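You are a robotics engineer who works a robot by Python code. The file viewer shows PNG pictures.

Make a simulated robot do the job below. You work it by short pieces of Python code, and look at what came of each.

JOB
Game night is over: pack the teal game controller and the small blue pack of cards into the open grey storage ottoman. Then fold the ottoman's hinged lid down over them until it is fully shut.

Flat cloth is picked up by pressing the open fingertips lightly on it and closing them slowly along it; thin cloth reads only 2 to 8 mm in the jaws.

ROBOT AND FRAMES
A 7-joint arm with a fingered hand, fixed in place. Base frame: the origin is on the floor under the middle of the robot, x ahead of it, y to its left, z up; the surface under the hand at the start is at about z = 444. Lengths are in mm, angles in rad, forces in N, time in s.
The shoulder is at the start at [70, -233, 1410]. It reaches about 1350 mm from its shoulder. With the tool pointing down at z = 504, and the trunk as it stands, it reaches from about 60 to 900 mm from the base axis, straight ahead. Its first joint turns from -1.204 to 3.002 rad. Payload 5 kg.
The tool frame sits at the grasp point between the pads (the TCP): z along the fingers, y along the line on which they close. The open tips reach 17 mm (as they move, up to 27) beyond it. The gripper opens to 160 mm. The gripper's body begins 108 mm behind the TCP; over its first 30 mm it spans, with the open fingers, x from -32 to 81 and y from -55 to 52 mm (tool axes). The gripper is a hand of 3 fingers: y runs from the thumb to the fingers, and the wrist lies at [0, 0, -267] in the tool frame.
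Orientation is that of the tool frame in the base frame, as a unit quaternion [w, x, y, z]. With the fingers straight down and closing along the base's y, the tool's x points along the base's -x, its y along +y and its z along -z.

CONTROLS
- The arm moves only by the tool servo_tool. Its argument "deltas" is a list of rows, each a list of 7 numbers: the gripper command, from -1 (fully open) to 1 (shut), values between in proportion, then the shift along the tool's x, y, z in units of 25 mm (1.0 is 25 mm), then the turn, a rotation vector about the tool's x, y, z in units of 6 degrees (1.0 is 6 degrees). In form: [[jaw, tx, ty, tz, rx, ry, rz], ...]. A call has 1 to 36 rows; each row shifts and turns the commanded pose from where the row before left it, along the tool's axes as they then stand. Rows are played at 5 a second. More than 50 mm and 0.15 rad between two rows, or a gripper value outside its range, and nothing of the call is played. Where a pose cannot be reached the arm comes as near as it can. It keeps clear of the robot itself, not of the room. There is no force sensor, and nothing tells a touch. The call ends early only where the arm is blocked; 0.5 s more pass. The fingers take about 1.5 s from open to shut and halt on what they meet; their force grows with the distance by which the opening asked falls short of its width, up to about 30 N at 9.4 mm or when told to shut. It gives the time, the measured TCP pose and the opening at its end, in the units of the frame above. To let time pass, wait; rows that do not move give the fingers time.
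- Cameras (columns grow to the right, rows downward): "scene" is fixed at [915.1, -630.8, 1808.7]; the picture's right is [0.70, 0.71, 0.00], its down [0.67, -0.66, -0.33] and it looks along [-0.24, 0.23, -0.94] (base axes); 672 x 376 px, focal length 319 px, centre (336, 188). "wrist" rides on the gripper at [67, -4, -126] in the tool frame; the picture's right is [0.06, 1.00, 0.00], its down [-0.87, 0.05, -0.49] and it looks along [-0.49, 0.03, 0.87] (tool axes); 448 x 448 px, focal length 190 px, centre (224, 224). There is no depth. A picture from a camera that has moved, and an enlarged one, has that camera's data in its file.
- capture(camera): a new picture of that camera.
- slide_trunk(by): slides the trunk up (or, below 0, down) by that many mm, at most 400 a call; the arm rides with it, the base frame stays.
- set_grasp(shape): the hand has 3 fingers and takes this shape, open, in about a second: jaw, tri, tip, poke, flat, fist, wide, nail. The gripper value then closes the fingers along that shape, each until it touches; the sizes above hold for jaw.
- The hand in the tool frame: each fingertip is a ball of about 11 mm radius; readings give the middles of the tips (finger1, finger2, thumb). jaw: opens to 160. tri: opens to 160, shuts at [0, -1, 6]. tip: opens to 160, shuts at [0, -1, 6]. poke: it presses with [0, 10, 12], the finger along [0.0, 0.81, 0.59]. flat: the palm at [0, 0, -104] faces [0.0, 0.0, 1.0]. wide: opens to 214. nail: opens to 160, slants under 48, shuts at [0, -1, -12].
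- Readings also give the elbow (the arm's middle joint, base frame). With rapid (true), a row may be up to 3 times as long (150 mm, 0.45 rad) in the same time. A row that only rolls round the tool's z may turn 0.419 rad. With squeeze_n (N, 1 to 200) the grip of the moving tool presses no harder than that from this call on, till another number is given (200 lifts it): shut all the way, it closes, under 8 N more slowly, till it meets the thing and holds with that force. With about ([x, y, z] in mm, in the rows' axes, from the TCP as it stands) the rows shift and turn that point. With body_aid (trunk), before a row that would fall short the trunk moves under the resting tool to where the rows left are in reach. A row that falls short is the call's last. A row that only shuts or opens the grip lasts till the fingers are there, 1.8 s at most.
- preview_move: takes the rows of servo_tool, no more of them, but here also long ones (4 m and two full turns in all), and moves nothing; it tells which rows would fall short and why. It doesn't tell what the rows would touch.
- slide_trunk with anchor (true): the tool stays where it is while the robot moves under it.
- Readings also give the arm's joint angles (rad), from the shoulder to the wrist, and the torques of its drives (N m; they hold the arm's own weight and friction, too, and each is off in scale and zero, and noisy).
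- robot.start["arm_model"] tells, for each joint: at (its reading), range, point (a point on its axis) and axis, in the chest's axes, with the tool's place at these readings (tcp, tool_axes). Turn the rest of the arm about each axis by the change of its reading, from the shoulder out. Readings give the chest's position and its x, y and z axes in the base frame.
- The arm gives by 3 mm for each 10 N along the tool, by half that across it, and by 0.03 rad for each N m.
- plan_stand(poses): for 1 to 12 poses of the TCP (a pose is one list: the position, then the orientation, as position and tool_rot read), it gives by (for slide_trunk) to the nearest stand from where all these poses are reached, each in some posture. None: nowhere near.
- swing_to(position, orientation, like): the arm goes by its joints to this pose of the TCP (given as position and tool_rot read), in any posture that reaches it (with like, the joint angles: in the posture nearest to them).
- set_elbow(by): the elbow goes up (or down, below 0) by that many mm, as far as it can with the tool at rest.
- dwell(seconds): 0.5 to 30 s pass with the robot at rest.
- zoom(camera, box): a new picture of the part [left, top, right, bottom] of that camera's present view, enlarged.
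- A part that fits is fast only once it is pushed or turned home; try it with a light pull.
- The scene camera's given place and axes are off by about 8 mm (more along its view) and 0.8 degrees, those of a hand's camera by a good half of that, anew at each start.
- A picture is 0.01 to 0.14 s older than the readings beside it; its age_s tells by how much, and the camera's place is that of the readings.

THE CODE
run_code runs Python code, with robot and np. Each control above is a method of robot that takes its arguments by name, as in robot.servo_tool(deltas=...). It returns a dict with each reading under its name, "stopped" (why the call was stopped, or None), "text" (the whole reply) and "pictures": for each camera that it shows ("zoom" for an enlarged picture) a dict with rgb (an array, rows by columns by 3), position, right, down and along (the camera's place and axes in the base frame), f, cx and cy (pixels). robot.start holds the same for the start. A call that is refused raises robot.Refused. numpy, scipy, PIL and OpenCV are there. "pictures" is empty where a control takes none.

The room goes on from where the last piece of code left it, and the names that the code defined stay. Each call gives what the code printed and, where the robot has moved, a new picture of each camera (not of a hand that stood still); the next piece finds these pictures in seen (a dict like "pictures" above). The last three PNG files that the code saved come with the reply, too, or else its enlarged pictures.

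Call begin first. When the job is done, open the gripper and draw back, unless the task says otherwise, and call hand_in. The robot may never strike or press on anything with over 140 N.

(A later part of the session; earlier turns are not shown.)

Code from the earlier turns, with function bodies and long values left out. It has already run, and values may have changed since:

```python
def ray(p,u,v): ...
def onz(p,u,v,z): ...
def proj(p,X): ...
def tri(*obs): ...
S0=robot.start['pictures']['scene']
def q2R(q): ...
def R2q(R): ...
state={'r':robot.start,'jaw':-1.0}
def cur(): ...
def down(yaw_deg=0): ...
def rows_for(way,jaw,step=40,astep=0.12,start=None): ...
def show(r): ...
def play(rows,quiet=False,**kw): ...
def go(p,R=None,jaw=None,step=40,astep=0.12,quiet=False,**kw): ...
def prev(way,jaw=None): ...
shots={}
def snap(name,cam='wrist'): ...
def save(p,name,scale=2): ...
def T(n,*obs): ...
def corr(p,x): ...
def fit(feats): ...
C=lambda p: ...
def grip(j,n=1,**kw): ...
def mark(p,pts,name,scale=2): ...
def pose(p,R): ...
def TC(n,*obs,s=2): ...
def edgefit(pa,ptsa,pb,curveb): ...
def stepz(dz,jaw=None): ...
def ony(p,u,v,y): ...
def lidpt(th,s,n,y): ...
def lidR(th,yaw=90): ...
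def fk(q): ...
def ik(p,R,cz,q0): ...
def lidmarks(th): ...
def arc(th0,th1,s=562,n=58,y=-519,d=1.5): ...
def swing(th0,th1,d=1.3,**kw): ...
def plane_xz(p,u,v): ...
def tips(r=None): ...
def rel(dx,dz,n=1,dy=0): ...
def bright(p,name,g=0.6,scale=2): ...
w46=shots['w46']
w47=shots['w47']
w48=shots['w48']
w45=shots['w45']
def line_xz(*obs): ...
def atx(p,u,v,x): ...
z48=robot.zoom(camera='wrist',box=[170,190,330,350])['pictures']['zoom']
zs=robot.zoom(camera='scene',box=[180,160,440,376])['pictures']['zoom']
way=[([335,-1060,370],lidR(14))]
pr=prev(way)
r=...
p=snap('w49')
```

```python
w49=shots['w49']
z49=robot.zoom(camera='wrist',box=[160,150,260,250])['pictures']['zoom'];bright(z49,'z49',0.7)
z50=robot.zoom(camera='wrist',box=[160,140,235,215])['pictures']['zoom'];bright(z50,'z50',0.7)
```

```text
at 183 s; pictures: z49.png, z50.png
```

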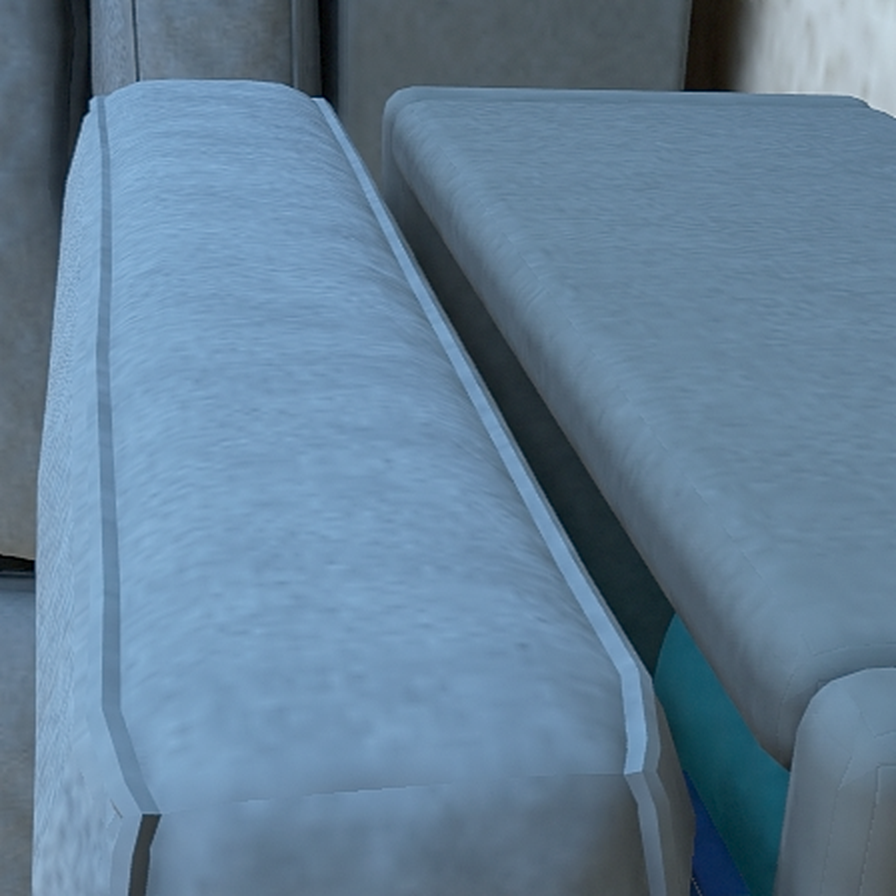

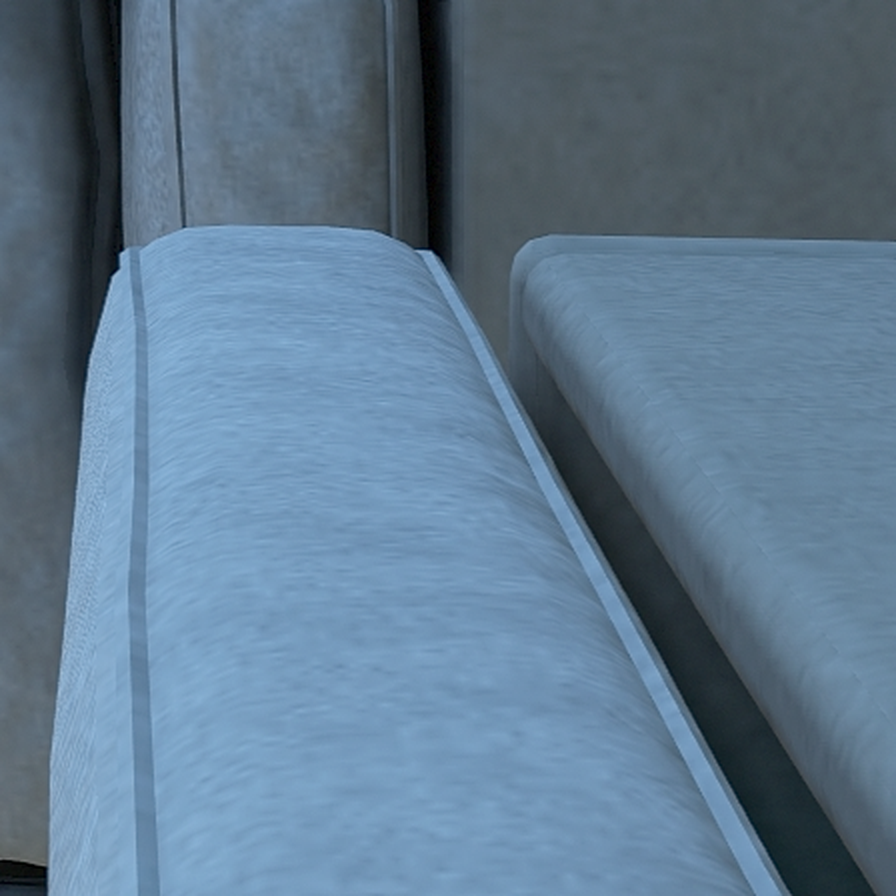

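```python
Z=C(z49)
for y in (-985,):
    for n,u,v in [('low seam back',319,99),('low seam mid',470,375),('low seam front',632,672),('top seam back',101,98),('top seam mid',103,375),('top seam front',110,705)]:
        print(n,ony(Z,u/2,v/2,y).round(1))
for n,u,v in [('rim sil back',400,172),('rim sil mid',540,392),('rim sil front',672,603),('rim sil front2',760,742)]:
    print(n,ony(Z,u/2,v/2,-962).round(1))
# vanishing point test
def line(p,q): return np.cross([*p,1],[*q,1])
def vp(a,b):
    v=np.cross(a,b);return v[:2]/v[2]
top=line((101,98),(110,705));low=line((319,99),(632,672));rim=line((400,172),(760,742))
for nm,v in [('lid seams',vp(top,low)),('top seam & rim',vp(top,rim)),('low seam & rim',vp(low,rim))]:
    o,d=ray(Z,v[0]/2,v[1]/2);print(nm,v.round(0),d.round(4),'elev deg',round(np.degrees(np.arcsin(d[2])),2))
```

```text
low seam back [ 998.1 -985.   316.3]
low seam mid [ 640.2 -985.   317.7]
low seam front [ 478.9 -985.   318.4]
top seam back [ 993.1 -985.   409.5]
top seam mid [ 646.7 -985.   411.6]
top seam front [ 479.8 -985.   411.9]
rim sil back [ 961.4 -962.   285.7]
rim sil mid [ 687.5 -962.   286.4]
rim sil front [ 548.4 -962.   287.3]
rim sil front2 [ 487.1 -962.   287.5]
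lid seams [  95. -311.] [ 1.     0.001 -0.004] elev deg -0.26
top seam & rim [  95. -311.] [ 1.     0.001 -0.004] elev deg -0.26
low seam & rim [  96. -310.] [ 1.     0.002 -0.005] elev deg -0.28
at 183 s; pictures: none, as the robot has not moved
```

```python
grip(-1.0)
r=go([310,-850,420],lidR(18),step=30)
r=robot.slide_trunk(by=350); state['r']=r; show(r)
way=[([420,-750,820],lidR(50))]
pr=prev(way)
if 'every row' in pr['text']:
    r=play(rows_for(way,-1.0,step=30))
r=robot.dwell(seconds=2);state['r']=r
p=snap('s_end','scene');save(p,'s_end')
save(S0,'s_start')
```

```text
jaw -1.0 gap 159.3 tips [[15.5, 90.8, 6.3], [-15.4, 89.5, 7.2], [-0.1, -91.7, 4.5]] pos [335.7, -1062.0, 372.7]
t 186.9 pos [309.2, -847.9, 416.8] q [0.418, -0.57, 0.573, -0.415] gap 159.3 stopped None
   j [-0.916, 1.557, -0.867, 1.534, 1.473, 0.01, -1.548] tq [3.85, 25.62, -0.68, -3.29, 2.98, -1.59, 0.78] elbow [55.4, -794.6, 946.6] chest [0.9, -6.9, 988.5]
t 192.2 pos [308.0, -847.1, 765.8] q [0.417, -0.571, 0.573, -0.414] gap 159.3 stopped None
   j [-0.976, 1.555, -0.806, 1.539, 1.47, 0.012, -1.553] tq [4.52, 23.89, -1.17, -2.5, 2.88, -1.62, 0.6] elbow [52.0, -792.8, 1295.5] chest [0.8, -10.4, 1337.2]
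every row is in reach
fingertips at the last pose, as now bent (base frame): [[356.0, -765.0, 757.0], [358.0, -735.0, 757.0], [496.0, -750.0, 876.0]]
t 193.8 pos [422.4, -751.0, 821.5] q [0.241, -0.661, 0.666, -0.246] gap 159.3 stopped None
   j [-0.771, 2.11, -0.937, 2.026, 0.89, -0.262, -1.382] tq [22.34, 27.6, -1.87, -2.7, 1.79, -1.88, 0.73] elbow [266.5, -730.8, 1518.2] chest [3.7, -7.2, 1346.3]
at 196 s; pictures: scene, wrist, s_end.png, s_start.png
```

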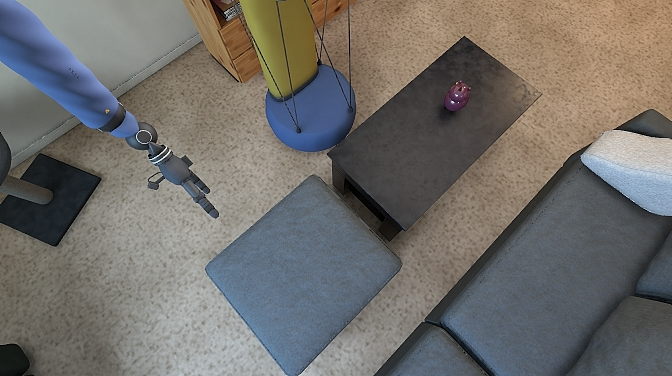

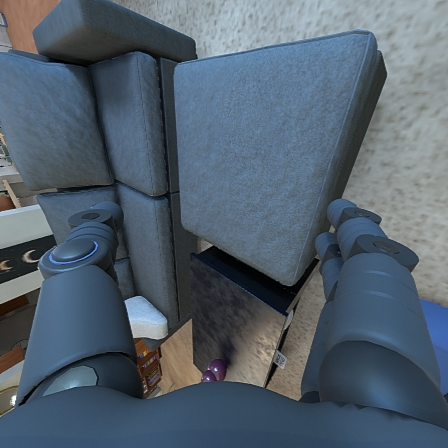

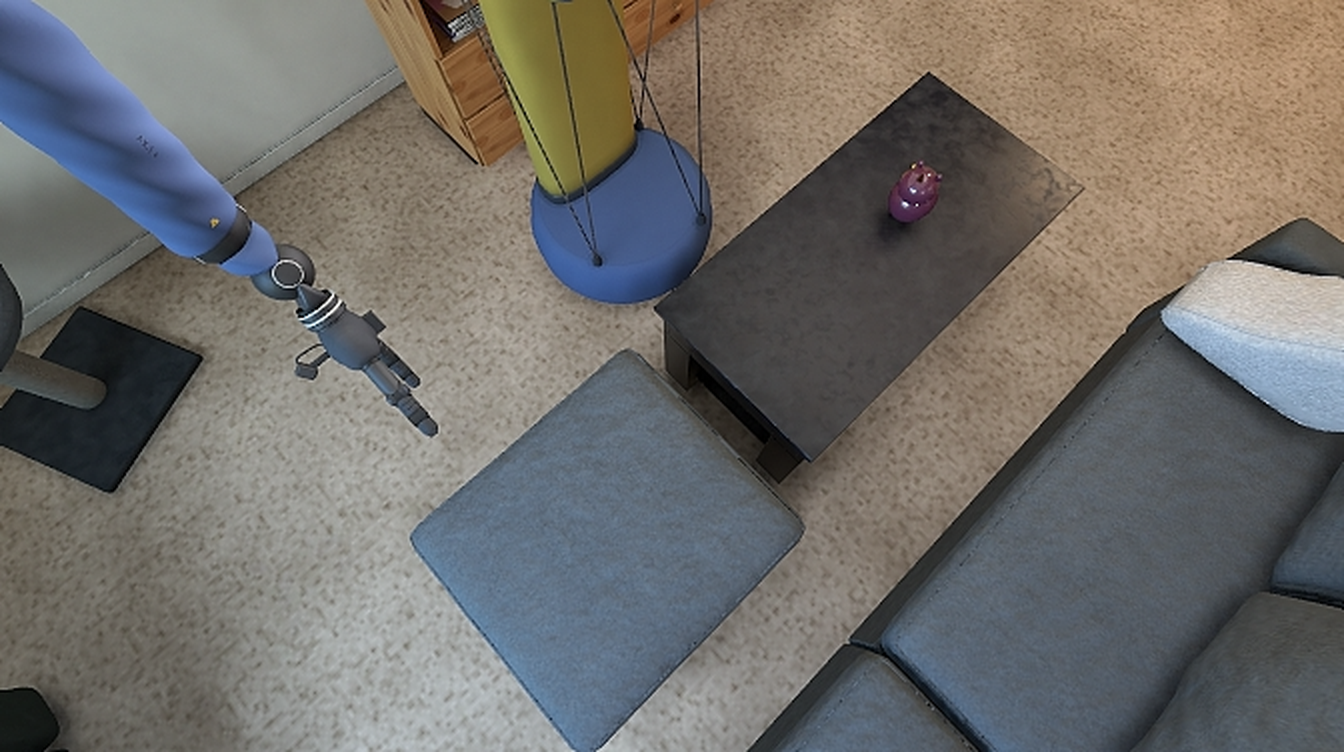

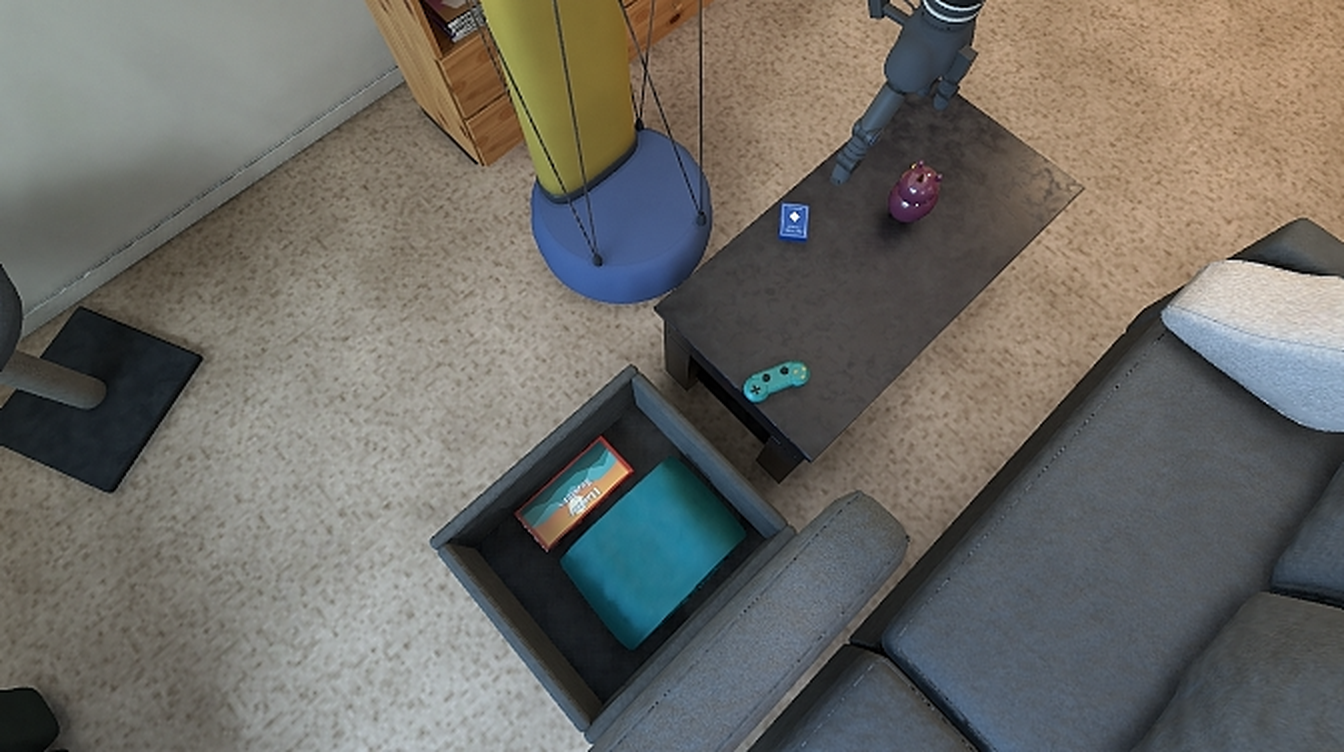

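Request:
hand_in()

```text
Handed in.
```

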